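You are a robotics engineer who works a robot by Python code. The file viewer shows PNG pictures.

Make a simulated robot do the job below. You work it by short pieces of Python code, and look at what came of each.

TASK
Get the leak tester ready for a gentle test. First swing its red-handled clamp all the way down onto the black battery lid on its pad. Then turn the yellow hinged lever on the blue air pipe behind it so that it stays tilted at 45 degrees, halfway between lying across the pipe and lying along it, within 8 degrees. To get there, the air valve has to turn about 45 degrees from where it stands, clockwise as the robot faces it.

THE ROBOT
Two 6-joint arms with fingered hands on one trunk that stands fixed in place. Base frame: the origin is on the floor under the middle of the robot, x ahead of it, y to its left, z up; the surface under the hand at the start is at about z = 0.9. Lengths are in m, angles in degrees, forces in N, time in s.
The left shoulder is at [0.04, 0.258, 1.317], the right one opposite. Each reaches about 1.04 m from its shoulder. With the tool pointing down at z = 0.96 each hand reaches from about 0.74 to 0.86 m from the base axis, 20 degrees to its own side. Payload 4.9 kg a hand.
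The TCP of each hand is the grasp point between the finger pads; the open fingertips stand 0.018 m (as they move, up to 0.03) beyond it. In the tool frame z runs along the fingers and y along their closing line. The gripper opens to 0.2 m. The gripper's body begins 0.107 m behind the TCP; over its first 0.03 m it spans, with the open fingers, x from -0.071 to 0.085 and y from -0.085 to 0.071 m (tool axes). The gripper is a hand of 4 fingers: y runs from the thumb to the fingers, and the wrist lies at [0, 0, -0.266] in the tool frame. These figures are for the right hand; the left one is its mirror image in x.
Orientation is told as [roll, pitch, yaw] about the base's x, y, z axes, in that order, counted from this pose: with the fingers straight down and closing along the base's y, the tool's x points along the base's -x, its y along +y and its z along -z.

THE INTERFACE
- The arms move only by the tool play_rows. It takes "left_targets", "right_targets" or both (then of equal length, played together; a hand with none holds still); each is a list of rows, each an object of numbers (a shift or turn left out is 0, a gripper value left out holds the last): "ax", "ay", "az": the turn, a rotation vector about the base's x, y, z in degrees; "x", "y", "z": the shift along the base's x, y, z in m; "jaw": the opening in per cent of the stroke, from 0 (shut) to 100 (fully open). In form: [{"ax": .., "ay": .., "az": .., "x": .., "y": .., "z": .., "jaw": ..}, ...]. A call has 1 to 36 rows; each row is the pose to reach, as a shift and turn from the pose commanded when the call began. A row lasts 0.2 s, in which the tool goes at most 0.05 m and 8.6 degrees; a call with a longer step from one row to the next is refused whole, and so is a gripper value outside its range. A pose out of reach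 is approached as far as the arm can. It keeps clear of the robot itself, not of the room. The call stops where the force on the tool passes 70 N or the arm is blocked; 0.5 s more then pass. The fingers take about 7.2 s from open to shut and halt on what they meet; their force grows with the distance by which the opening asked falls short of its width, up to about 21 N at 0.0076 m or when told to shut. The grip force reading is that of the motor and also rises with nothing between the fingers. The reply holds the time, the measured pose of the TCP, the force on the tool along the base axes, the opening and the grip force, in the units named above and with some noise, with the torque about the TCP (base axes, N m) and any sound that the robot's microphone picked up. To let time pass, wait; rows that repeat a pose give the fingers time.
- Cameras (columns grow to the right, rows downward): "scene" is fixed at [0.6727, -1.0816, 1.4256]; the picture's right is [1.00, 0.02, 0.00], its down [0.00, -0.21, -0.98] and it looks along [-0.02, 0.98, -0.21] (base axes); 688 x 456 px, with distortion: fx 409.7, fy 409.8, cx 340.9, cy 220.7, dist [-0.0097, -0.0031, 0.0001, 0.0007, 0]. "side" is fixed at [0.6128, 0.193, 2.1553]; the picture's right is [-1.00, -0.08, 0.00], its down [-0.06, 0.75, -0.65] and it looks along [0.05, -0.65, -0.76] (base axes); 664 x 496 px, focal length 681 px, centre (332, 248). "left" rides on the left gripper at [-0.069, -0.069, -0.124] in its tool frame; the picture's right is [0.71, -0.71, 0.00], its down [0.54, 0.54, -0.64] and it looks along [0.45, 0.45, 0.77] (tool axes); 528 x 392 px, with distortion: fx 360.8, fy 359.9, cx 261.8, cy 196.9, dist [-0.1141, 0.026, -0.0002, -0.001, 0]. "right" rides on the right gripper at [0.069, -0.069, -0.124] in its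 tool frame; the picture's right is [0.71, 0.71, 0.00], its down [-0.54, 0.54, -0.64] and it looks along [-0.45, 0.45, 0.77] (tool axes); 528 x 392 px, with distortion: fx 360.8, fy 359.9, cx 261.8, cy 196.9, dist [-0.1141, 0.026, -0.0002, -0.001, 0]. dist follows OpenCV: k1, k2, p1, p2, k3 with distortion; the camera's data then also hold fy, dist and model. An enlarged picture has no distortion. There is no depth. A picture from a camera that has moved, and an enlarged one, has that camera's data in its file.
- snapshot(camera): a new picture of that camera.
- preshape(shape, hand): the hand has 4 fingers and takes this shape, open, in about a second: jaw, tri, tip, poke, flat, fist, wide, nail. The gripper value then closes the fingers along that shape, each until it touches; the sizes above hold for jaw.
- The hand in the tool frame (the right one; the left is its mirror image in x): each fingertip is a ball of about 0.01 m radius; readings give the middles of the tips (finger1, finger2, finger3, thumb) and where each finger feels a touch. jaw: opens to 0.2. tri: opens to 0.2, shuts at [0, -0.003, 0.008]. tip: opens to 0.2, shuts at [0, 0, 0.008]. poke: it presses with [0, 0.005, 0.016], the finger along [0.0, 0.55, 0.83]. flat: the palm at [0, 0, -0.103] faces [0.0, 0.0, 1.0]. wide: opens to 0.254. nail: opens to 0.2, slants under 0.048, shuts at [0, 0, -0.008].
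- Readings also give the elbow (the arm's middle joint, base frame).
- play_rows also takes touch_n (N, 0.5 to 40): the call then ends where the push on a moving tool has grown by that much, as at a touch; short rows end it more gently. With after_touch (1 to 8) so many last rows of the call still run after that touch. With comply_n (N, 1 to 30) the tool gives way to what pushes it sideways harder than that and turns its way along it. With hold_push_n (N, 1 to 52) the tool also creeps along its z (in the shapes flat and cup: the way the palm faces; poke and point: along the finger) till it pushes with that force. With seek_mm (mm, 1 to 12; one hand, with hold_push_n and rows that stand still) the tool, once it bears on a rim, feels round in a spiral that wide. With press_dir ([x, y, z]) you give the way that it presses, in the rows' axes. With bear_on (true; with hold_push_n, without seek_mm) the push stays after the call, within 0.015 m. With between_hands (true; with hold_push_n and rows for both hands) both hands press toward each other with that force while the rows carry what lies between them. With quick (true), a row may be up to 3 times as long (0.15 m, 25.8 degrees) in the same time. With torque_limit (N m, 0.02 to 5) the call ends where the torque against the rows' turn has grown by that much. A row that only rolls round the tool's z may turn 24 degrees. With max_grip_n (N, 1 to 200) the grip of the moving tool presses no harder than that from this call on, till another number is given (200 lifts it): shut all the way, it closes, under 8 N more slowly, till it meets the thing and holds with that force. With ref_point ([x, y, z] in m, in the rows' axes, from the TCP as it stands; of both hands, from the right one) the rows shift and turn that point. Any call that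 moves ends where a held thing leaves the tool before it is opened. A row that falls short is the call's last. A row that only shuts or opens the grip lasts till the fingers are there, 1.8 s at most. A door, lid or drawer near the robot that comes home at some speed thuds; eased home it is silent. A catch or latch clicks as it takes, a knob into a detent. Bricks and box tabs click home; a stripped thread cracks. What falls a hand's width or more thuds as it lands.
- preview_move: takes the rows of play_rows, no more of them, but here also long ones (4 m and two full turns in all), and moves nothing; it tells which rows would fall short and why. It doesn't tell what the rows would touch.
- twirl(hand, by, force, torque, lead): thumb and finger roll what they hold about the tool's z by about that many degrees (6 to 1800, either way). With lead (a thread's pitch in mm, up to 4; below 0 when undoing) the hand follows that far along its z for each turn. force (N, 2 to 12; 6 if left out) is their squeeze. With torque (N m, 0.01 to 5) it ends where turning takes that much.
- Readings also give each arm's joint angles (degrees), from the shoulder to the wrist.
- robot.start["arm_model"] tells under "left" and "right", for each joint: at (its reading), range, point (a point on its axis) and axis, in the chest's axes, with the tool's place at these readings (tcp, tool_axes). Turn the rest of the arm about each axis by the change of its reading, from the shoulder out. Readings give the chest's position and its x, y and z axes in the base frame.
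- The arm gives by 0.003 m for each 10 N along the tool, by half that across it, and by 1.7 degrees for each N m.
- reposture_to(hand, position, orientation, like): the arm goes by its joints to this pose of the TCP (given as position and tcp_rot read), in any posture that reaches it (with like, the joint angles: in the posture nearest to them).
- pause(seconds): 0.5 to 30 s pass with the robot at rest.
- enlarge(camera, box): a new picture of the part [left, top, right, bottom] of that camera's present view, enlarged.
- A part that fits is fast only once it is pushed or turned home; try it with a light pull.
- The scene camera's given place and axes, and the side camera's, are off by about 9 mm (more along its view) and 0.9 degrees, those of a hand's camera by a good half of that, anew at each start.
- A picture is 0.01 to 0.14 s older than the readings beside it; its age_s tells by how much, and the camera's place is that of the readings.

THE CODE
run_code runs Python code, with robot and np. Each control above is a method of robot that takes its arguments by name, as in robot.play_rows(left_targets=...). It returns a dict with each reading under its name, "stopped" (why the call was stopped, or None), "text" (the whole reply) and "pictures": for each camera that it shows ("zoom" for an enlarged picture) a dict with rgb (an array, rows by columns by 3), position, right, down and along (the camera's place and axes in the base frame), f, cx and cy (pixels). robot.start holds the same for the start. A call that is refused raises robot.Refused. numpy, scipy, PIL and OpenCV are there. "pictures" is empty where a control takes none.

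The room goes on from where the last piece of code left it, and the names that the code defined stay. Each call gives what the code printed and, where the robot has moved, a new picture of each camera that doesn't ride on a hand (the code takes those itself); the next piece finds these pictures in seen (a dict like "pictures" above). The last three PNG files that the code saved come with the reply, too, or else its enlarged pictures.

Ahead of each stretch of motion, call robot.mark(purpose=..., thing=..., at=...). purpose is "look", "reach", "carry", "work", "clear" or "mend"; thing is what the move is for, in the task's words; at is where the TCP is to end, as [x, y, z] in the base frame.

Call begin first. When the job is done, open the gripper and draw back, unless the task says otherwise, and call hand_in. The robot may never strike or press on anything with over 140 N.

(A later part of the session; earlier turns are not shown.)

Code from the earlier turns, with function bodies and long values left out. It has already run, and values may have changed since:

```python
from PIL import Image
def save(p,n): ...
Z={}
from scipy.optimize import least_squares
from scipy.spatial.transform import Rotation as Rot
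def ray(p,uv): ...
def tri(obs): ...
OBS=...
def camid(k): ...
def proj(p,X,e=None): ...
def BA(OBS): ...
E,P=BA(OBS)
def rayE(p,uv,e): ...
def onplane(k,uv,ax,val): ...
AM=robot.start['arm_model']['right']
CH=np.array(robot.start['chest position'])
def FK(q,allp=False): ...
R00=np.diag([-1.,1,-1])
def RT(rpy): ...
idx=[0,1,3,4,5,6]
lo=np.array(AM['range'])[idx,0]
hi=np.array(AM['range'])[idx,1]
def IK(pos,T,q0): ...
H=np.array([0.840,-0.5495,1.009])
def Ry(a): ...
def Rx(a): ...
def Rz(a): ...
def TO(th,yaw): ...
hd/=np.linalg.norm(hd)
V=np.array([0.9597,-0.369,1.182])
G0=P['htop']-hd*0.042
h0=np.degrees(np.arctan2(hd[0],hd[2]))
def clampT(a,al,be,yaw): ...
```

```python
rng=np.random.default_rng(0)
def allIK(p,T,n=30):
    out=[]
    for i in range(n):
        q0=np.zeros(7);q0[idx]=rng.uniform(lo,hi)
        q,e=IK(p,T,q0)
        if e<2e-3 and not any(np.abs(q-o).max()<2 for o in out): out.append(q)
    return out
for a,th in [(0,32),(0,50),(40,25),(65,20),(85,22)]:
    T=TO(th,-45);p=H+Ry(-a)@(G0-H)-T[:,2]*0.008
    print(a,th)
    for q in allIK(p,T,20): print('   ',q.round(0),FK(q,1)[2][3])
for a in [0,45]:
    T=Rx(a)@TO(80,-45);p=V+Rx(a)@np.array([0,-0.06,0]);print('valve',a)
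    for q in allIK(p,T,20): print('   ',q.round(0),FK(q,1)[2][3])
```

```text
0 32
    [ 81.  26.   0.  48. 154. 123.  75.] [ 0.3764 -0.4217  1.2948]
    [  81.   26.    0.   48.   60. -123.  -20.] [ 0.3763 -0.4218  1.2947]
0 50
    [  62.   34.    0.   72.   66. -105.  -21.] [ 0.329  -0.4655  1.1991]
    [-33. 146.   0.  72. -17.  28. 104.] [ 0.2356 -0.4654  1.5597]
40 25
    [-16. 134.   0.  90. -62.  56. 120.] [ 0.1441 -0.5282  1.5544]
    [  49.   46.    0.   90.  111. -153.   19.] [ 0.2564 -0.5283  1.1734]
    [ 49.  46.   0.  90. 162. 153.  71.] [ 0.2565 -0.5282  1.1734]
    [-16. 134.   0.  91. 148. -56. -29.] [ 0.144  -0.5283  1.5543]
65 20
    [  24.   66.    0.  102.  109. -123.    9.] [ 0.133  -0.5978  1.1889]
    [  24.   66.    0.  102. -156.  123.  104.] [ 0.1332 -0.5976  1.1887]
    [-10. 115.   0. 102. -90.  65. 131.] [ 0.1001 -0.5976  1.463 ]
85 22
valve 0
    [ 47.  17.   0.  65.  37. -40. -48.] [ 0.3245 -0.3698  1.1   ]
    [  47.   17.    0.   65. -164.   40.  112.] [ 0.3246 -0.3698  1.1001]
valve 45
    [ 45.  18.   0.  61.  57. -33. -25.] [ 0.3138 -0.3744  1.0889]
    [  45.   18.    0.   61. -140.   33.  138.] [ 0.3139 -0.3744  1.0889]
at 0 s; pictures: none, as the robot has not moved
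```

```python
print('lid near edge',onplane('d1',(510,440),2,.965),onplane('d1',(519,220),2,.965),'plate edge',onplane('d1',(552,203),2,.95))
for al,b0,b1,pw in [(52,28,128,1),(52,28,125,1.6),(56,30,122,1.6)]:
    print(al,b0,b1,pw);q=np.array([-27,145,0,60,-30,50,90.])
    for a in np.linspace(0,85,9):
        s=1-(1-a/85)**pw
        T=clampT(a,al,b0+(b1-b0)*s,-45);p=H+Ry(-a)@(G0-H)-T[:,2]*0.008
        q,e=IK(p,T,q);print('  ',round(a),p,T[:,2].round(2),q.round(0),round(e,3),FK(q,1)[2][5])
for th,lean in [(80,0),(80,10),(85,10),(75,12),(90,8)]:
  for yaw in [-45,45]:
    q=np.array([47,17,0,65,-150,40,60.]);print(th,lean,yaw)
    for a in [0,45]:
        T=Rx(a)@Rz(lean)@TO(th,yaw);p=V+Rx(a)@np.array([0,-0.06,0])
        q,e=IK(p,T,q);print('   valve',a,q.round(0),round(e,3),FK(q,1)[2][3],FK(q,1)[2][5],'cam',p+T@np.array([.069,-.069,-.124]))
```

```text
lid near edge [ 0.5861 -0.4269  0.965 ] [ 0.5877 -0.6789  0.965 ] plate edge [ 0.5532 -0.7153  0.95  ]
52 28 128 1
   0 [ 0.8186 -0.5525  1.2947] [ 0.66  0.37 -0.65] [-47. 144.   0.  46.   5.  66.  47.] 0.0 [ 0.6421 -0.6508  1.4673]
   11 [ 0.7671 -0.5536  1.286 ] [ 0.68  0.51 -0.53] [-39. 135.   0.  58.   8.  67.  24.] 0.0 [ 0.5872 -0.6896  1.4265]
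   21 [ 0.7182 -0.5545  1.2681] [ 0.64  0.63 -0.43] [-35. 127.   0.  63.   6.  72.   2.] 0.0 [ 0.547  -0.7218  1.3835]
   32 [ 0.6736 -0.5552  1.2418] [ 0.58  0.72 -0.38] [-34. 121.   0.  66.   1.  80. -19.] 0.0 [ 0.5183 -0.7458  1.3426]
   42 [ 0.6345 -0.5557  1.2079] [ 0.52  0.77 -0.37] [-33. 116.   0.  67.  -5.  85. -38.] 0.0 [ 0.4966 -0.7605  1.3061]
   53 [ 0.6022 -0.5558  1.1677] [ 0.47  0.79 -0.4 ] [-32. 111.   0.  69. -13.  86. -55.] 0.0 [ 0.4776 -0.7652  1.2736]
   64 [ 0.5777 -0.5556  1.1223] [ 0.45  0.77 -0.45] [-27. 104.   0.  74. -24.  82. -66.] 0.0 [ 0.4577 -0.7597  1.243 ]
   74 [ 0.5617 -0.5552  1.0732] [ 0.48  0.71 -0.52] [-15.  90.   0.  78. -46.  77. -69.] 0.04 [ 0.4408 -0.7473  1.2096]
   85 [ 0.5548 -0.5545  1.022 ] [ 0.54  0.62 -0.56] [-21.  90.   0.  80. -43.  67. -84.] 0.158 [ 0.4315 -0.7327  1.1673]
52 28 125 1.6
   0 [ 0.8186 -0.5525  1.2947] [ 0.66  0.37 -0.65] [-47. 144.   0.  46.   5.  66.  47.] 0.0 [ 0.6421 -0.6508  1.4673]
   11 [ 0.7676 -0.5541  1.286 ] [ 0.62  0.57 -0.54] [-46. 137.   0.  49.   8.  79.  16.] 0.0 [ 0.6031 -0.7064  1.4287]
   21 [ 0.7192 -0.5552  1.2684] [ 0.52  0.71 -0.47] [-47. 133.   0.  49.   5.  93. -11.] 0.0 [ 0.5798 -0.743   1.3944]
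   32 [ 0.6748 -0.5557  1.2425] [ 0.43  0.77 -0.47] [-47. 130.   0.  50.  -2. 101. -35.] 0.0 [ 0.5614 -0.7615  1.3666]
   42 [ 0.6358 -0.5558  1.209 ] [ 0.36  0.79 -0.5 ] [-44. 126.   0.  56. -10. 101. -53.] 0.0 [ 0.5399 -0.7649  1.3419]
   53 [ 0.6032 -0.5556  1.1689] [ 0.35  0.76 -0.55] [-37. 119.   0.  64. -17.  93. -64.] 0.0 [ 0.5116 -0.7581  1.3145]
   64 [ 0.5783 -0.5552  1.1234] [ 0.38  0.72 -0.58] [-27. 109.   0.  74. -29.  81. -68.] 0.0 [ 0.4775 -0.7459  1.2786]
   74 [ 0.5619 -0.5549  1.0738] [ 0.45  0.67 -0.59] [-12.  90.   0.  79. -54.  77. -67.] 0.048 [ 0.4485 -0.7369  1.2288]
   85 [ 0.5548 -0.5547  1.0217] [ 0.55  0.65 -0.53] [-22.  90.   0.  79. -39.  68. -86.] 0.132 [ 0.4265 -0.7376  1.1582]
56 30 122 1.6
   0 [ 0.8184 -0.5528  1.2943] [ 0.69  0.41 -0.59] [-47. 143.   0.  47.  10.  66.  42.] 0.0 [ 0.6353 -0.663   1.4521]
   11 [ 0.7675 -0.5544  1.2856] [ 0.63  0.61 -0.48] [-48. 136.   0.  48.  12.  81.  12.] 0.0 [ 0.6005 -0.7174  1.4127]
   21 [ 0.7192 -0.5555  1.268 ] [ 0.52  0.74 -0.42] [-51. 133.   0.  46.   8.  97. -15.] 0.0 [ 0.5805 -0.7534  1.3783]
   32 [ 0.6749 -0.556   1.242 ] [ 0.41  0.81 -0.41] [-52. 130.   0.  46.   1. 108. -39.] 0.0 [ 0.5649 -0.772   1.3508]
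   42 [ 0.636  -0.5561  1.2085] [ 0.34  0.83 -0.45] [-49. 127.   0.  51.  -7. 109. -58.] 0.0 [ 0.5461 -0.7764  1.3269]
   53 [ 0.6035 -0.556   1.1685] [ 0.31  0.81 -0.5 ] [-44. 122.   0.  59. -14. 101. -70.] 0.0 [ 0.5205 -0.7708  1.3011]
   64 [ 0.5786 -0.5556  1.123 ] [ 0.34  0.77 -0.54] [-36. 114.   0.  68. -20.  89. -77.] 0.0 [ 0.4889 -0.7599  1.2673]
   74 [ 0.5623 -0.5553  1.0735] [ 0.4   0.73 -0.55] [-29. 103.   0.  76. -30.  78. -81.] 0.0 [ 0.4549 -0.7486  1.2209]
   85 [ 0.5552 -0.5551  1.0216] [ 0.49  0.7  -0.51] [-23.  90.   0.  79. -39.  71. -86.] 0.005 [ 0.4246 -0.7424  1.1573]
80 0 -45
   valve 0 [  47.   17.    0.   65. -164.   40.  112.] 0.0 [ 0.3246 -0.3698  1.1001] [ 0.6981 -0.4289  1.2282] cam [ 0.8206 -0.429   1.1074]
   valve 45 [  45.   18.    0.   61. -140.   33.  138.] 0.0 [ 0.3139 -0.3744  1.0889] [ 0.698  -0.444   1.1723] cam [ 0.8206 -0.3587  1.0868]
80 0 45
   valve 0 [  47.   17.    0.   65. -164.   40.   22.] 0.0 [ 0.3246 -0.3698  1.1001] [ 0.698  -0.429   1.2282] cam [ 0.8376 -0.5266  1.2035]
   valve 45 [  45.   18.    0.   61. -140.   33.   48.] 0.0 [ 0.3139 -0.3744  1.0889] [ 0.698  -0.444   1.1723] cam [ 0.8376 -0.4957  1.0858]
80 10 -45
   valve 0 [  50.   21.    0.   60. -141.   43.   90.] 0.0 [ 0.3275 -0.3919  1.1172] [ 0.702  -0.4744  1.2282] cam [ 0.8228 -0.4531  1.1074]
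   valve 45 [  46.   20.    0.   53. -105.   33.  104.] 0.0 [ 0.3156 -0.3857  1.0972] [ 0.702  -0.4762  1.1402] cam [ 0.8228 -0.3758  1.0698]
80 10 45
   valve 0 [  50.   21.    0.   60. -141.   43.   -0.] 0.0 [ 0.3275 -0.3919  1.1172] [ 0.702  -0.4744  1.2282] cam [ 0.8564 -0.5463  1.2035]
   valve 45 [  46.   20.    0.   53. -105.   33.   14.] 0.0 [ 0.3156 -0.3857  1.0972] [ 0.702  -0.4762  1.1401] cam [ 0.8564 -0.5096  1.0719]
85 10 -45
   valve 0 [  48.   21.    0.   59. -131.   37.   85.] 0.0 [ 0.3209 -0.392   1.1079] [ 0.699  -0.4749  1.2053] cam [ 0.8297 -0.4519  1.0956]
   valve 45 [ 44.  19.   0.  54. -98.  26. 101.] 0.0 [ 0.3102 -0.3776  1.0863] [ 0.699  -0.4603  1.1236] cam [ 0.8297 -0.3665  1.0623]
85 10 45
   valve 0 [  48.   21.    0.   59. -131.   37.   -5.] 0.0 [ 0.3208 -0.392   1.1079] [ 0.699  -0.475   1.2052] cam [ 0.855  -0.5465  1.1928]
   valve 45 [ 44.  19.   0.  54. -98.  26.  11.] 0.0 [ 0.3102 -0.3776  1.0863] [ 0.699  -0.4603  1.1235] cam [ 0.855  -0.5022  1.0641]
75 12 -45
   valve 0 [  53.   21.    0.   57. -145.   51.   88.] 0.0 [ 0.3374 -0.394   1.1337] [ 0.7087 -0.4823  1.2509] cam [ 0.8178 -0.4592  1.1198]
   valve 45 [  49.   21.    0.   49. -105.   41.   99.] 0.0 [ 0.325  -0.3936  1.1146] [ 0.7087 -0.4978  1.1506] cam [ 0.8178 -0.3888  1.0743]
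75 12 45
   valve 0 [  53.   21.    0.   57. -145.   51.   -2.] 0.0 [ 0.3374 -0.394   1.1337] [ 0.7087 -0.4824  1.2508] cam [ 0.8628 -0.5494  1.2141]
   valve 45 [  49.   21.    0.   49. -105.   41.    9.] 0.0 [ 0.325  -0.3936  1.1146] [ 0.7087 -0.4978  1.1505] cam [ 0.8628 -0.5192  1.0772]
90 8 -45
   valve 0 [  46.   20.    0.   60. -124.   29.   81.] 0.0 [ 0.3147 -0.3868  1.0968] [ 0.6966 -0.466   1.1821] cam [ 0.8369 -0.4463  1.0844]
   valve 45 [ 43.  17.   0.  57. -97.  18. 103.] 0.0 [ 0.3056 -0.3662  1.0755] [ 0.6966 -0.4376  1.1135] cam [ 0.8369 -0.3546  1.0584]
90 8 45
   valve 0 [  46.   20.    0.   60. -124.   29.   -9.] 0.0 [ 0.3147 -0.3869  1.0968] [ 0.6966 -0.466   1.1821] cam [ 0.8505 -0.5429  1.182 ]
   valve 45 [ 43.  17.   0.  57. -97.  18.  13.] 0.0 [ 0.3056 -0.3661  1.0755] [ 0.6966 -0.4376  1.1135] cam [ 0.8505 -0.492   1.059 ]
at 0 s; pictures: none, as the robot has not moved
```

```python
G0=P['htop']-hd*0.052;G0[1]=-0.5495
AL,B0,B1=61,30,130
def clamp_pose(a):
    s=1-(1-min(a,82)/82)**1.5
    T=clampT(a,AL,B0+(B1-B0)*s,-45);return H+Ry(-a)@(G0-H)-T[:,2]*0.006,T
q=np.array([-27,145,0,60,-30,50,90.])
for a in list(np.linspace(0,85,9))+[88]:
    p,T=clamp_pose(a);q,e=IK(p,T,q);print('  ',round(a),p,T[:,2].round(2),q.round(0),round(e,3),FK(q,1)[2][5])
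cmd=[np.array(robot.start['right_position']),RT(robot.start['right_tcp_rot'])]
def rows(poses,jaws=None):
    out=[]
    for i,(p,T) in enumerate(poses):
        d=p-cmd[0];r=np.degrees(Rot.from_matrix(T@cmd[1].T).as_rotvec())
        row=dict(x=float(d[0]),y=float(d[1]),z=float(d[2]),ax=float(r[0]),ay=float(r[1]),az=float(r[2]))
        if jaws is not None: row['jaw']=float(jaws[i])
        out.append(row)
    return out
def ease(s): return s*s*(3-2*s)
def lerp(A,B,s): return A[0]+(B[0]-A[0])*s,Rot.from_rotvec(Rot.from_matrix(B[1]@A[1].T).as_rotvec()*s).as_matrix()@A[1]
pg,Tg=clamp_pose(0);pre=(pg-Tg[:,2]*0.06,Tg)
N=20
app=[lerp(cmd,pre,ease((i+1)/N)) for i in range(N)];jw=[100-56*(i+1)/N for i in range(N)]
def tips(p,T,w): r=w/2+.01;return [p+T@np.array(v) for v in [(r,0,.008),(0,r,.008),(-r,0,.008),(0,-r,.008)]]
def segd(x,a,b): t=np.clip((x-a)@(b-a)/((b-a)@(b-a)),0,1);return np.linalg.norm(x-a-t*(b-a))
q=np.array(AM['at'])
for (p,T),j in zip(app,jw):
    q,e=IK(p,T,q);tp=tips(p,T,min(100,j+5)*.002)
    print(p,q.round(0),round(e,3),round(min(segd(x,P['hbot'],P['htop']) for x in tp),3),round(min(x[2] for x in tp),3))
print(robot.preview_move(right_targets=rows(app+[clamp_pose(a) for a in np.linspace(0,87,15)]))['text'])
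```

```text
0 [ 0.8191 -0.5521  1.2827] [ 0.73  0.44 -0.52] [-46. 140.   0.  52.  18.  62.  36.] 0.0 [ 0.6245 -0.6683  1.4213]
   11 [ 0.7701 -0.5534  1.2743] [ 0.64  0.66 -0.4 ] [-52. 136.   0.  46.  18.  85.   5.] 0.0 [ 0.601  -0.7283  1.3811]
   21 [ 0.7236 -0.5543  1.2572] [ 0.49  0.8  -0.35] [-61. 134.   0.  36.  13. 109. -23.] 0.0 [ 0.5941 -0.767   1.3498]
   32 [ 0.6811 -0.5547  1.2322] [ 0.34  0.87 -0.37] [-66. 134.   0.  31.   3. 126. -50.] 0.014 [ 0.5891 -0.7838  1.33  ]
   42 [ 0.6437 -0.5547  1.1999] [ 0.23  0.87 -0.44] [-65. 133.   0.  34.  -8. 130. -72.] 0.0 [ 0.5819 -0.7856  1.316 ]
   53 [ 0.6125 -0.5545  1.1613] [ 0.19  0.83 -0.53] [-57. 130.   0.  47. -14. 118. -83.] 0.0 [ 0.5621 -0.7741  1.302 ]
   64 [ 0.5888 -0.5541  1.1175] [ 0.21  0.76 -0.61] [-47. 124.   0.  60. -18. 100. -88.] 0.0 [ 0.5319 -0.7564  1.2801]
   74 [ 0.5733 -0.5537  1.0699] [ 0.29  0.7  -0.65] [-39. 116.   0.  71. -22.  82. -90.] 0.0 [ 0.4956 -0.7389  1.2438]
   85 [ 0.5666 -0.5535  1.0198] [ 0.4   0.67 -0.62] [-38. 108.   0.  77. -21.  69. -97.] 0.0 [ 0.4595 -0.7316  1.1854]
   88 [ 0.5664 -0.5535  1.0055] [ 0.44  0.67 -0.6 ] [ -40.  107.    0.   77.  -17.   67. -102.] 0.0 [ 0.4507 -0.7316  1.1652]
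[ 0.4997 -0.5679  1.3841] [ -7. 141.   0.  77. -76. 114.  75.] 0.0 0.248 1.375
[ 0.5055 -0.5681  1.3826] [ -7. 141.   0.  76. -74. 112.  76.] 0.0 0.242 1.372
[ 0.5146 -0.5684  1.3803] [ -8. 141.   0.  76. -72. 110.  76.] 0.0 0.235 1.367
[ 0.5266 -0.5689  1.3773] [ -8. 140.   0.  76. -70. 106.  77.] 0.0 0.225 1.36
[ 0.541  -0.5695  1.3736] [ -9. 140.   0.  75. -67. 103.  77.] 0.0 0.212 1.353
[ 0.5576 -0.5701  1.3693] [ -9. 139.   0.  75. -63.  98.  78.] 0.0 0.198 1.344
[ 0.5759 -0.5708  1.3647] [-10. 138.   0.  74. -60.  94.  78.] 0.0 0.182 1.336
[ 0.5954 -0.5715  1.3597] [-11. 137.   0.  73. -55.  89.  77.] 0.0 0.166 1.327
[ 0.6157 -0.5723  1.3546] [-13. 136.   0.  73. -51.  84.  76.] 0.0 0.15 1.318
[ 0.6364 -0.5731  1.3493] [-14. 135.   0.  72. -46.  79.  74.] 0.0 0.133 1.309
[ 0.6571 -0.5739  1.344 ] [-16. 134.   0.  71. -40.  74.  72.] 0.0 0.118 1.301
[ 0.6775 -0.5746  1.3388] [-19. 134.   0.  69. -34.  70.  69.] 0.0 0.103 1.294
[ 0.697  -0.5754  1.3339] [-21. 133.   0.  68. -27.  67.  64.] 0.0 0.09 1.288
[ 0.7152 -0.5761  1.3292] [-24. 133.   0.  66. -20.  64.  60.] 0.0 0.079 1.283
[ 0.7318 -0.5767  1.325 ] [-27. 133.   0.  64. -13.  63.  55.] 0.0 0.07 1.279
[ 0.7463 -0.5773  1.3213] [-30. 134.   0.  62.  -6.  62.  50.] 0.0 0.064 1.275
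[ 0.7583 -0.5777  1.3182] [-33. 134.   0.  60.  -1.  62.  45.] 0.0 0.059 1.273
[ 0.7674 -0.5781  1.3159] [-35. 134.   0.  59.   3.  62.  42.] 0.0 0.056 1.272
[ 0.7731 -0.5783  1.3145] [-36. 135.   0.  58.   6.  62.  40.] 0.0 0.054 1.272
[ 0.7751 -0.5784  1.314 ] [-37. 135.   0.  57.   7.  62.  39.] 0.0 0.053 1.273
every row is in reach
right fingertips at the last pose, as now bent (base frame): [[0.633, -0.626, 0.964], [0.494, -0.568, 0.93], [0.506, -0.469, 1.047], [0.646, -0.526, 1.082]]
at 0 s; pictures: scene, side
```

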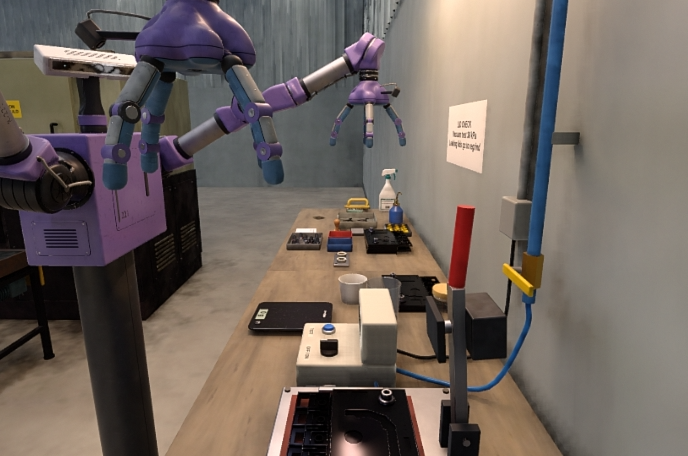

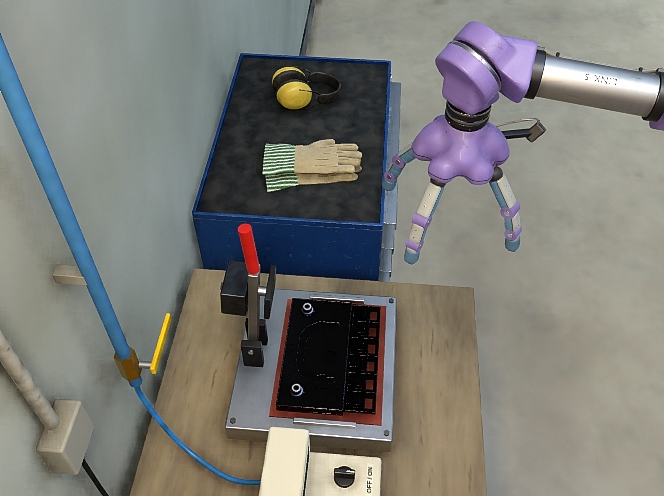

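```python
def show(r):
    print('stopped',r['stopped'],'t',r['t'])
    for l in r['text'].split('\n'):
        if not l.startswith(('left_','chest')): print('  ',l)
def play(poses,jaws=None,**kw):
    r=robot.play_rows(right_targets=rows(poses,jaws),**kw)
    if r['stopped'] is None: cmd[0],cmd[1]=poses[-1][0].copy(),poses[-1][1].copy()
    else: cmd[0],cmd[1]=np.array(r['right_position']),RT(r['right_tcp_rot'])
    show(r);return r
robot.mark(purpose='reach',thing='red handle of the clamp',at=[float(v) for v in pg])
r=play(app,jw)
print(cmd[0],Rot.from_matrix(cmd[1]@R00.T).as_euler('xyz',degrees=True))
Z['r5']=robot.enlarge(camera='right',box=[0,0,528,392])['pictures']['zoom'];save(Z['r5'],'r5.png')
Z['s5']=robot.enlarge(camera='scene',box=[350,130,560,310])['pictures']['zoom'];save(Z['s5'],'s5.png')
Z['d5']=robot.enlarge(camera='side',box=[190,160,390,310])['pictures']['zoom'];save(Z['d5'],'d5.png')
for n in ['htop','hbot','ltip','lroot','pad_top_f-','pad_top_f+']: print(n,proj(Z['r5'],P[n],E[2]))
pm,Tm=np.array(r['right_position']),RT(r['right_tcp_rot'])
for t in r['right_fingertips']:
    X=pm+Tm@np.array(t);print(X,proj(Z['r5'],X,E[2]),proj(Z['s5'],X,E[0]),proj(Z['d5'],X,E[1]))
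```

```text
stopped None t 4.5
   t: 4.5
   right_position: [0.7756, -0.5779, 1.3156]
   right_tcp_rot: [50.0, -35.8, -32.8]
   right_force: [-0.6, -0.1, -0.4]
   right_ft_torque: [0.04, 0.0, 0.03]
   right_width: 0.0845
   right_grip_force: 0.0
   right_shape: jaw
   right_fingertips: [[0.0494, 0.0004, 0.0072], [-0.0005, 0.0494, 0.0075], [-0.0501, -0.0001, 0.0064], [-0.0003, -0.0522, 0.0078]]
   right_joint angles: [-37.1, 134.8, 0.0, 57.2, 7.2, 62.5, 39.0]
   right_elbow: [0.2251, -0.5249, 1.5074]
   right joints allow a turn about the tool's z of: [130.0, -210.0]
[ 0.7751 -0.5784  1.314 ] [ 49.9491 -35.8455 -32.9564]
htop [260.3691 208.0679]
hbot [260.0985  31.9011]
ltip [261.6259  52.3412]
lroot [338.734   62.6956]
pad_top_f- [214.516  -82.4636]
pad_top_f+ [346.5354 -36.8193]
[ 0.7472 -0.5527  1.2832] [342.7407 125.2987] [214.1152 283.3361] [343.6459 296.7309]
[ 0.78   -0.5361  1.3427] [322.1369 236.3497] [277.1064 165.9432] [267.5969 238.7462]
[ 0.8144 -0.5972  1.3415] [198.9925 237.8292] [376.0464 189.8158] [218.0829 147.3919]
[ 0.783  -0.6155  1.2793] [174.9728 120.5381] [309.1755 329.0029] [291.8118 208.4228]
at 4 s; pictures: scene, side, r5.png, s5.png, d5.png
```

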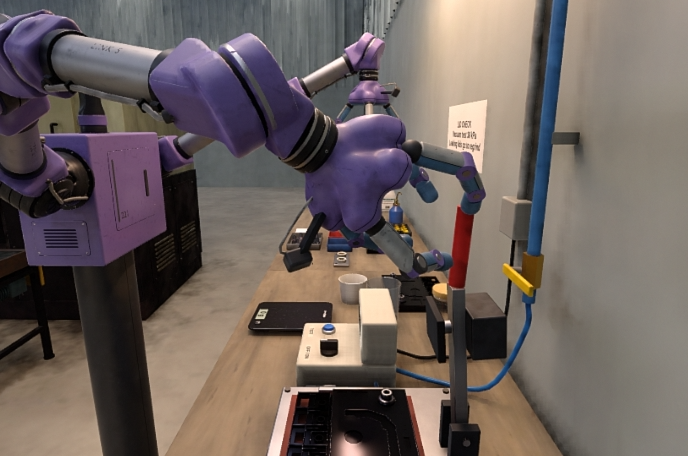

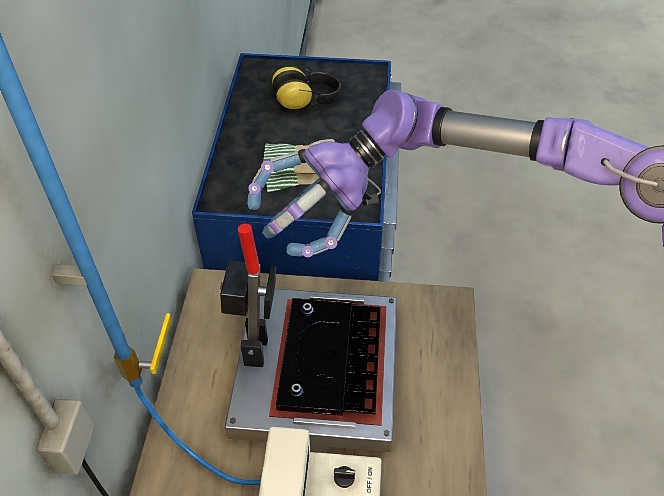

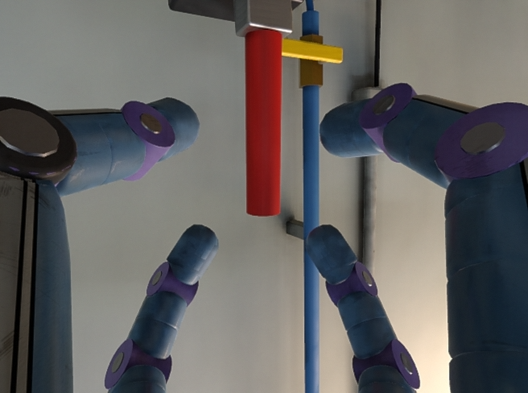

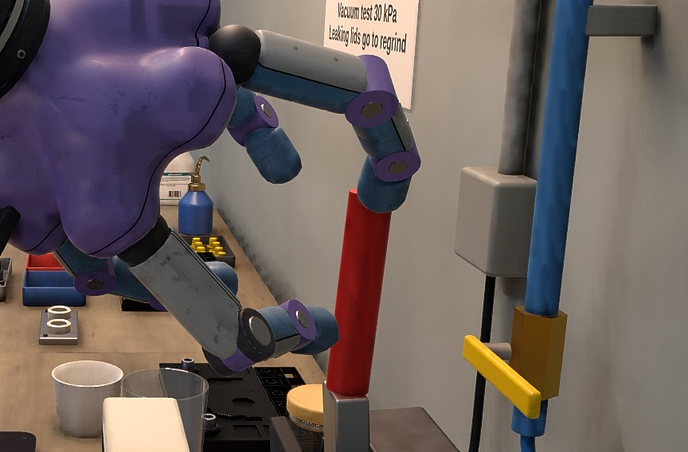

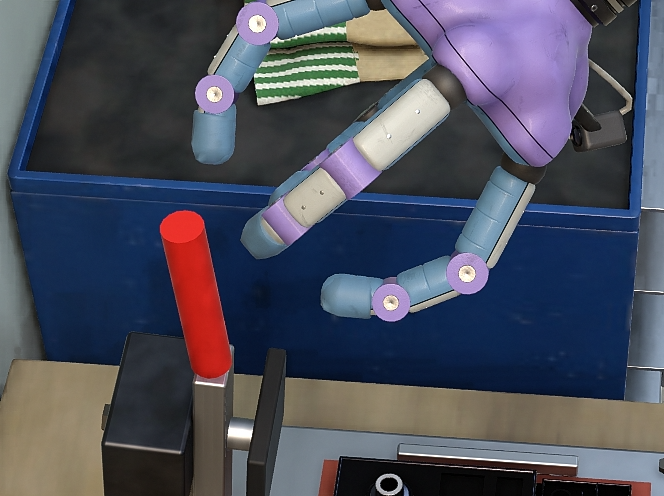

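```python
ft=[pm+Tm@np.array(t) for t in r['right_fingertips']]
KN=[(ft[0],[('r5',(345,128)),('d5',(341,296))]),(ft[1],[('r5',(324,241)),('s5',(279,163)),('d5',(263,237))]),
    (ft[2],[('r5',(201,241)),('s5',(381,188)),('d5',(213,144))]),(ft[3],[('r5',(174,122)),('s5',(314,330))])]
OBS['htop']+= [('r5',(263.5,211))];OBS['hbot']+=[('r5',(264.5,33))];OBS['lroot']+=[('r5',(341,61))]
def BA(OBS):
    names=list(OBS)
    x0=np.concatenate([np.zeros(18)]+[tri(OBS[n])[0] for n in names])
    def res(x):
        E=x[:18].reshape(3,6);r=[]
        for i,n in enumerate(names):
            X=x[18+3*i:21+3*i]
            for k,uv in OBS[n]:
                r+=list((proj(Z[k],X,E[camid(k)])-uv)/max(1.0,Z[k]['f']/900))
        for X,ob in KN:
            for k,uv in ob: r+=list((proj(Z[k],X,E[camid(k)])-uv)/3)
        for i,s in enumerate([1,1,.55]):
            r+=list(E[i,:3]/(np.array([.005,.005,.008])*s))+list(E[i,3:]/(np.radians(.55)*s))
        return np.array(r)
    S=least_squares(res,x0);print('cost',S.cost)
    return S.x[:18].reshape(3,6),{n:S.x[18+3*i:21+3*i] for i,n in enumerate(names)}
E,P=BA(OBS)
for n in ['htop','hbot','pin-','pin+','ltip','lroot']: print(n,P[n])
yc=float(np.mean([P[n][1] for n in ['htop','hbot']]))
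H=(P['pin-']+P['pin+'])/2;H[1]=yc
hd=P['htop']-P['hbot'];hd/=np.linalg.norm(hd);Gn=P['htop']-hd*0.052;Gn[1]=yc
print('shift',Gn-G0,H)
assert np.linalg.norm(Gn-G0)<0.005
G0=Gn
def clamp_pose(a):
    s=1-(1-min(a,82)/82)**1.15
    T=clampT(a,AL,B0+(128-B0)*s,-45);return H+Ry(-a)@(G0-H)-T[:,2]*0.005,T
g=clamp_pose(0)
N=7
ps=[lerp(cmd,g,ease((i+1)/N)) for i in range(N)]+[g]
r=play(ps,[44-13*(i+1)/N for i in range(N)]+[14])
Z['r6']=robot.enlarge(camera='right',box=[0,0,528,392])['pictures']['zoom'];save(Z['r6'],'r6.png')
Z['s6']=robot.enlarge(camera='scene',box=[350,130,560,310])['pictures']['zoom'];save(Z['s6'],'s6.png')
Z['d6']=robot.enlarge(camera='side',box=[190,160,390,310])['pictures']['zoom'];save(Z['d6'],'d6.png')
```

```text
cost 15.019700039052369
htop [ 0.8234 -0.5499  1.3309]
hbot [ 0.8181 -0.5495  1.2232]
pin- [ 0.838  -0.5846  1.0081]
pin+ [ 0.8366 -0.5122  1.012 ]
ltip [ 0.9567 -0.4672  1.1903]
lroot [ 0.956  -0.3578  1.1897]
shift [-0.0026 -0.0002 -0.0005] [ 0.8373 -0.5497  1.01  ]
stopped None t 7.3
   t: 7.3
   right_position: [0.8163, -0.5502, 1.2798]
   right_tcp_rot: [50.0, -35.8, -32.8]
   right_force: [2.1, -0.7, -0.4]
   right_ft_torque: [-0.03, 0.04, 0.02]
   right_width: 0.0341
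   right_grip_force: 10.6
   right_shape: jaw
   right_fingertips: [[0.0241, 0.001, 0.0068], [0.0006, 0.0219, 0.0073], [-0.0227, -0.0001, 0.0057], [0.0, -0.0253, 0.0062]]
   right_touch: [[0.0181, -0.0044, 0.0087], [-0.0039, 0.0159, 0.0022], [-0.0171, 0.0027, 0.0023], [0.0044, -0.0186, 0.0093]]
   right_joint angles: [-46.2, 140.2, 0.0, 52.7, 17.5, 61.3, 36.0]
   right_elbow: [0.2731, -0.4985, 1.4942]
   right joints allow a turn about the tool's z of: [130.0, -200.0]
at 7 s; pictures: scene, side, r6.png, s6.png, d6.png
```

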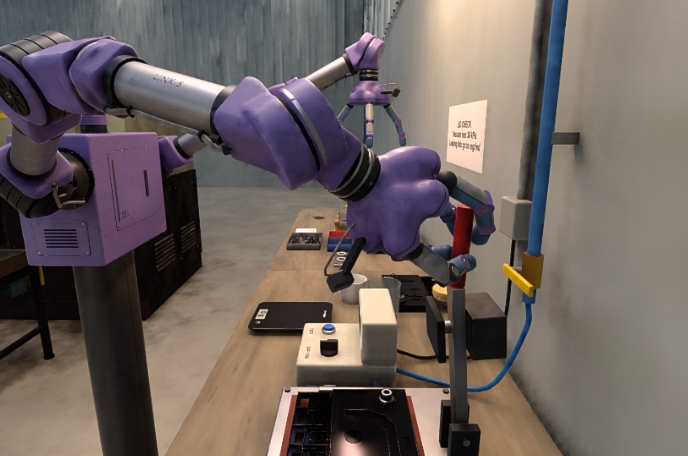

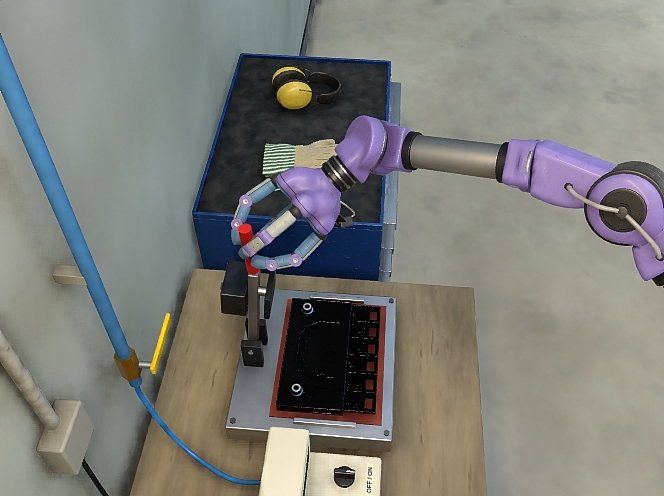

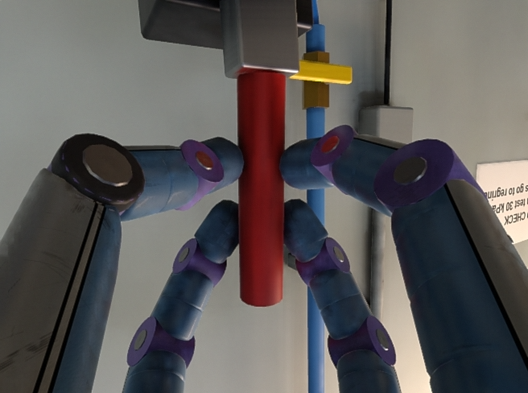

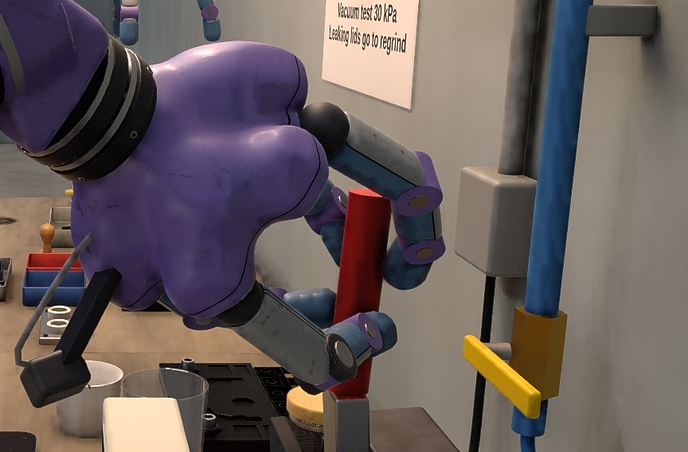

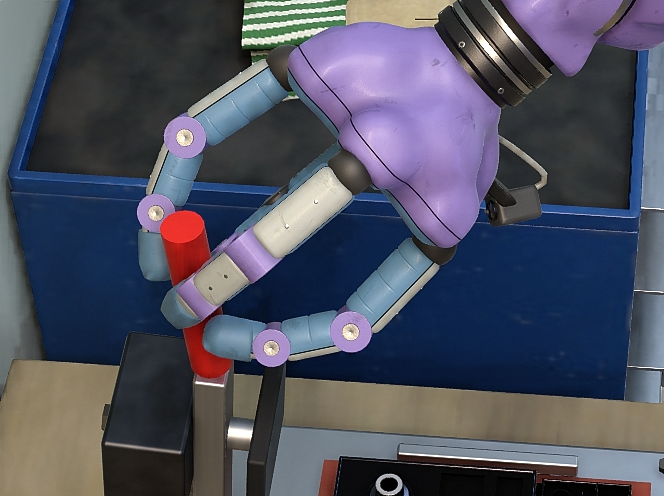

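```python
N=28
ps=[clamp_pose(77*ease((i+1)/N)) for i in range(N)]
pv=robot.preview_move(right_targets=rows(ps+[clamp_pose(82),clamp_pose(88)]))['text'];print(pv)
assert 'every row is in reach' in pv
robot.mark(purpose='work',thing='red-handled clamp',at=[float(v) for v in clamp_pose(85.3)[0]])
r=play(ps)
print(cmd[0])
Z['r7']=robot.enlarge(camera='right',box=[0,0,528,392])['pictures']['zoom'];save(Z['r7'],'r7.png')
Z['s7']=robot.enlarge(camera='scene',box=[190,256,490,456])['pictures']['zoom'];save(Z['s7'],'s7.png')
Z['d7']=robot.enlarge(camera='side',box=[220,250,460,430])['pictures']['zoom'];save(Z['d7'],'d7.png')
```

```text
every row is in reach
right fingertips at the last pose, as now bent (base frame): [[0.582, -0.565, 0.992], [0.554, -0.551, 0.987], [0.555, -0.532, 1.012], [0.586, -0.544, 1.02]]
stopped None t 13.4
   t: 13.4
   right_position: [0.5684, -0.5484, 1.0545]
   right_tcp_rot: [-44.2, -33.5, 125.6]
   right_force: [-0.8, 8.4, -3.7]
   right_ft_torque: [0.1, -0.06, -0.17]
   right_width: 0.0322
   right_grip_force: 11.6
   right_shape: jaw
   right_fingertips: [[0.0231, 0.0082, 0.007], [-0.0015, 0.0236, 0.008], [-0.0161, -0.0022, 0.0032], [-0.0001, -0.0185, 0.0032]]
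   right_touch: [[0.0176, 0.004, 0.0091], [-0.0042, 0.0188, 0.0031], [-0.0103, 0.0032, 0.0021], [0.0036, -0.0129, 0.0054]]
   right_joint angles: [-40.4, 113.1, 0.0, 72.2, -18.6, 80.0, -93.1]
   right_elbow: [0.161, -0.6015, 1.4059]
   right joints allow a turn about the tool's z of: [260.0, -80.0]
[ 0.5699 -0.5533  1.0575]
at 13 s; pictures: scene, side, r7.png, s7.png, d7.png
```

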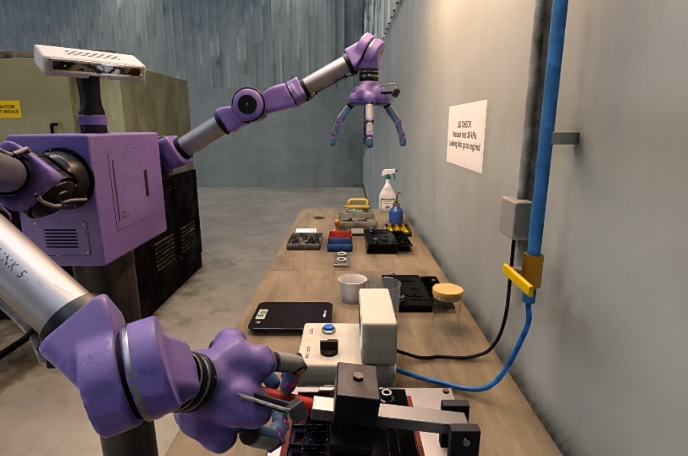

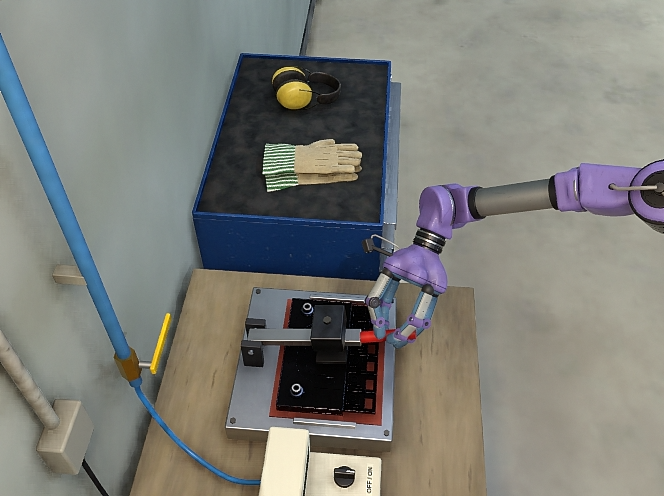

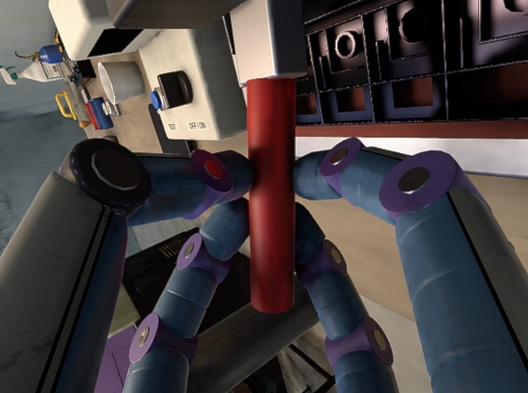

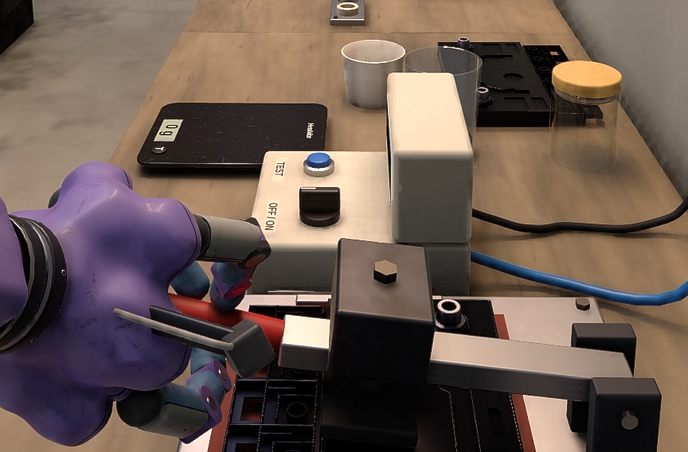

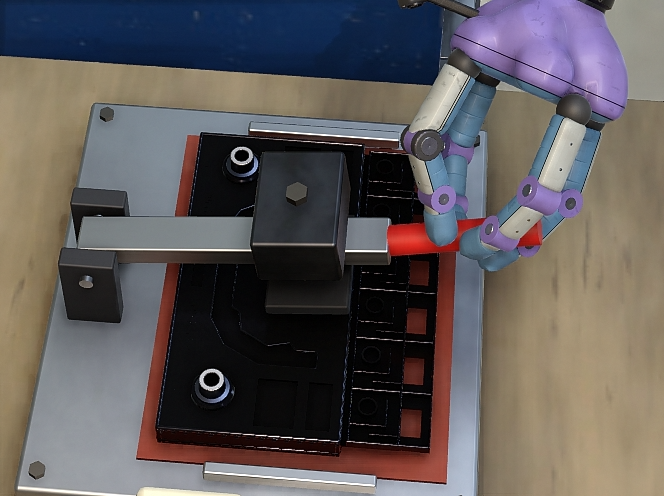

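```python
c77=(cmd[0].copy(),cmd[1].copy())
def fin(da): return H+Ry(-da)@(c77[0]-H)+np.array([0,0.003*min(1,da/4),0]),Ry(-da)@c77[1]
ps=[fin(d) for d in [1,2,3,4,5,5.8,6.5,7.1,7.7,8.3,8.9,9.5,10.1,10.7]]
r=play(ps,touch_n=10)
print(cmd[0])
Z['r8']=robot.enlarge(camera='right',box=[0,0,528,392])['pictures']['zoom'];save(Z['r8'],'r8.png')
Z['s8']=robot.enlarge(camera='scene',box=[260,306,490,456])['pictures']['zoom'];save(Z['s8'],'s8.png')
Z['d8']=robot.enlarge(camera='side',box=[220,250,460,430])['pictures']['zoom'];save(Z['d8'],'d8.png')
```

```text
stopped stopped in row 12 (right hand): the force on the tool changed by as much as was asked; the commanded pose now lies on the row's line, as far along as the tool got t 16.4
   t: 16.4
   right_position: [0.5653, -0.5472, 1.0204]
   right_tcp_rot: [-52.4, -27.9, 129.6]
   right_force: [-3.4, 4.5, 1.0]
   right_ft_torque: [-0.02, -0.18, -0.19]
   right_width: 0.0335
   right_grip_force: 14.9
   right_shape: jaw
   right_fingertips: [[0.0221, 0.0084, 0.0055], [-0.0037, 0.0211, 0.006], [-0.0172, -0.0002, 0.0041], [-0.0001, -0.0197, 0.0042]]
   right_touch: [[0.018, 0.003, 0.0054], [-0.0053, 0.0162, 0.0014], [-0.0121, 0.0031, -0.0004], [0.0035, -0.0149, 0.0065]]
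   right_joint angles: [-41.7, 108.3, 0.0, 75.0, -12.7, 72.9, -102.9]
   right_elbow: [0.1426, -0.6122, 1.3844]
   right joints allow a turn about the tool's z of: [270.0, -70.0]
   stopped in row 12 (right hand): the force on the tool changed by as much as was asked; the commanded pose now lies on the row's line, as far along as the tool got
[ 0.5653 -0.5472  1.0204]
at 16 s; pictures: scene, side, r8.png, s8.png, d8.png
```

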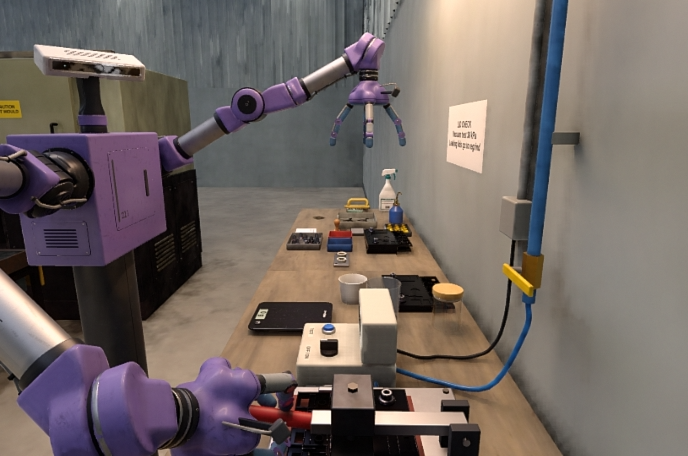

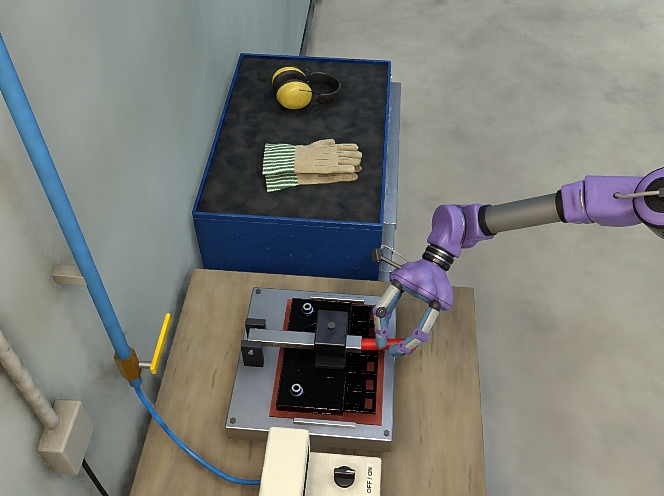

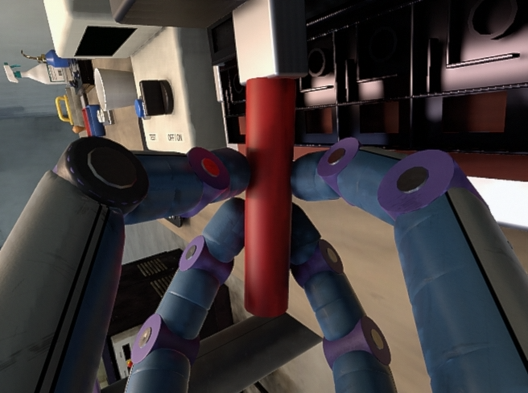

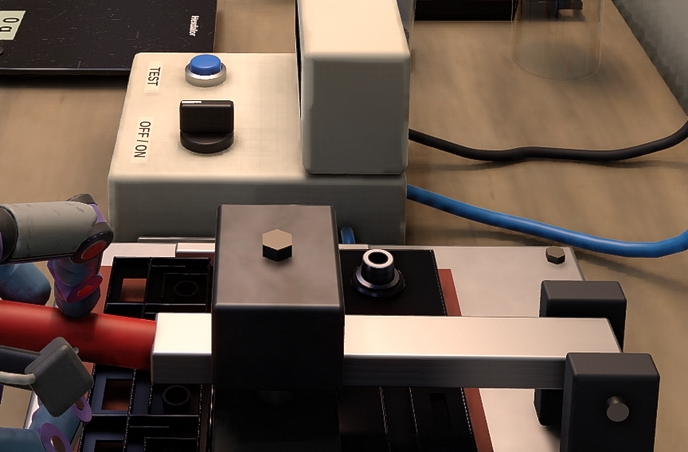

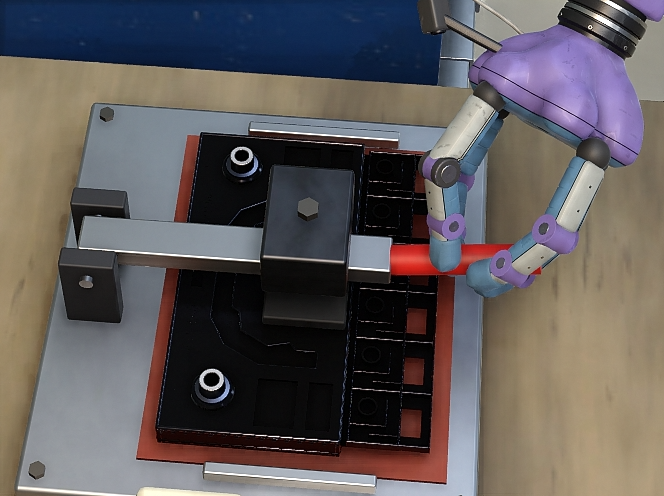

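```python
def saveb(p,n,g=0.45): Image.fromarray((255*(np.asarray(p['rgb'])/255.)**g).astype(np.uint8)).save(n)
Z['s9']=robot.enlarge(camera='scene',box=[300,380,415,456])['pictures']['zoom'];saveb(Z['s9'],'s9.png')
Z['d9']=robot.enlarge(camera='side',box=[275,300,385,382])['pictures']['zoom'];saveb(Z['d9'],'d9.png')
a=onplane('s8',(157,354),1,-.564);b=onplane('s8',(560,359),1,-.564);print(a,b,np.degrees(np.arctan2(a[2]-b[2],b[0]-a[0])))
```

```text
[ 0.6246 -0.564   1.0173] [ 0.8158 -0.564   1.0184] -0.32055986746868836
at 16 s; pictures: s9.png, d9.png
```

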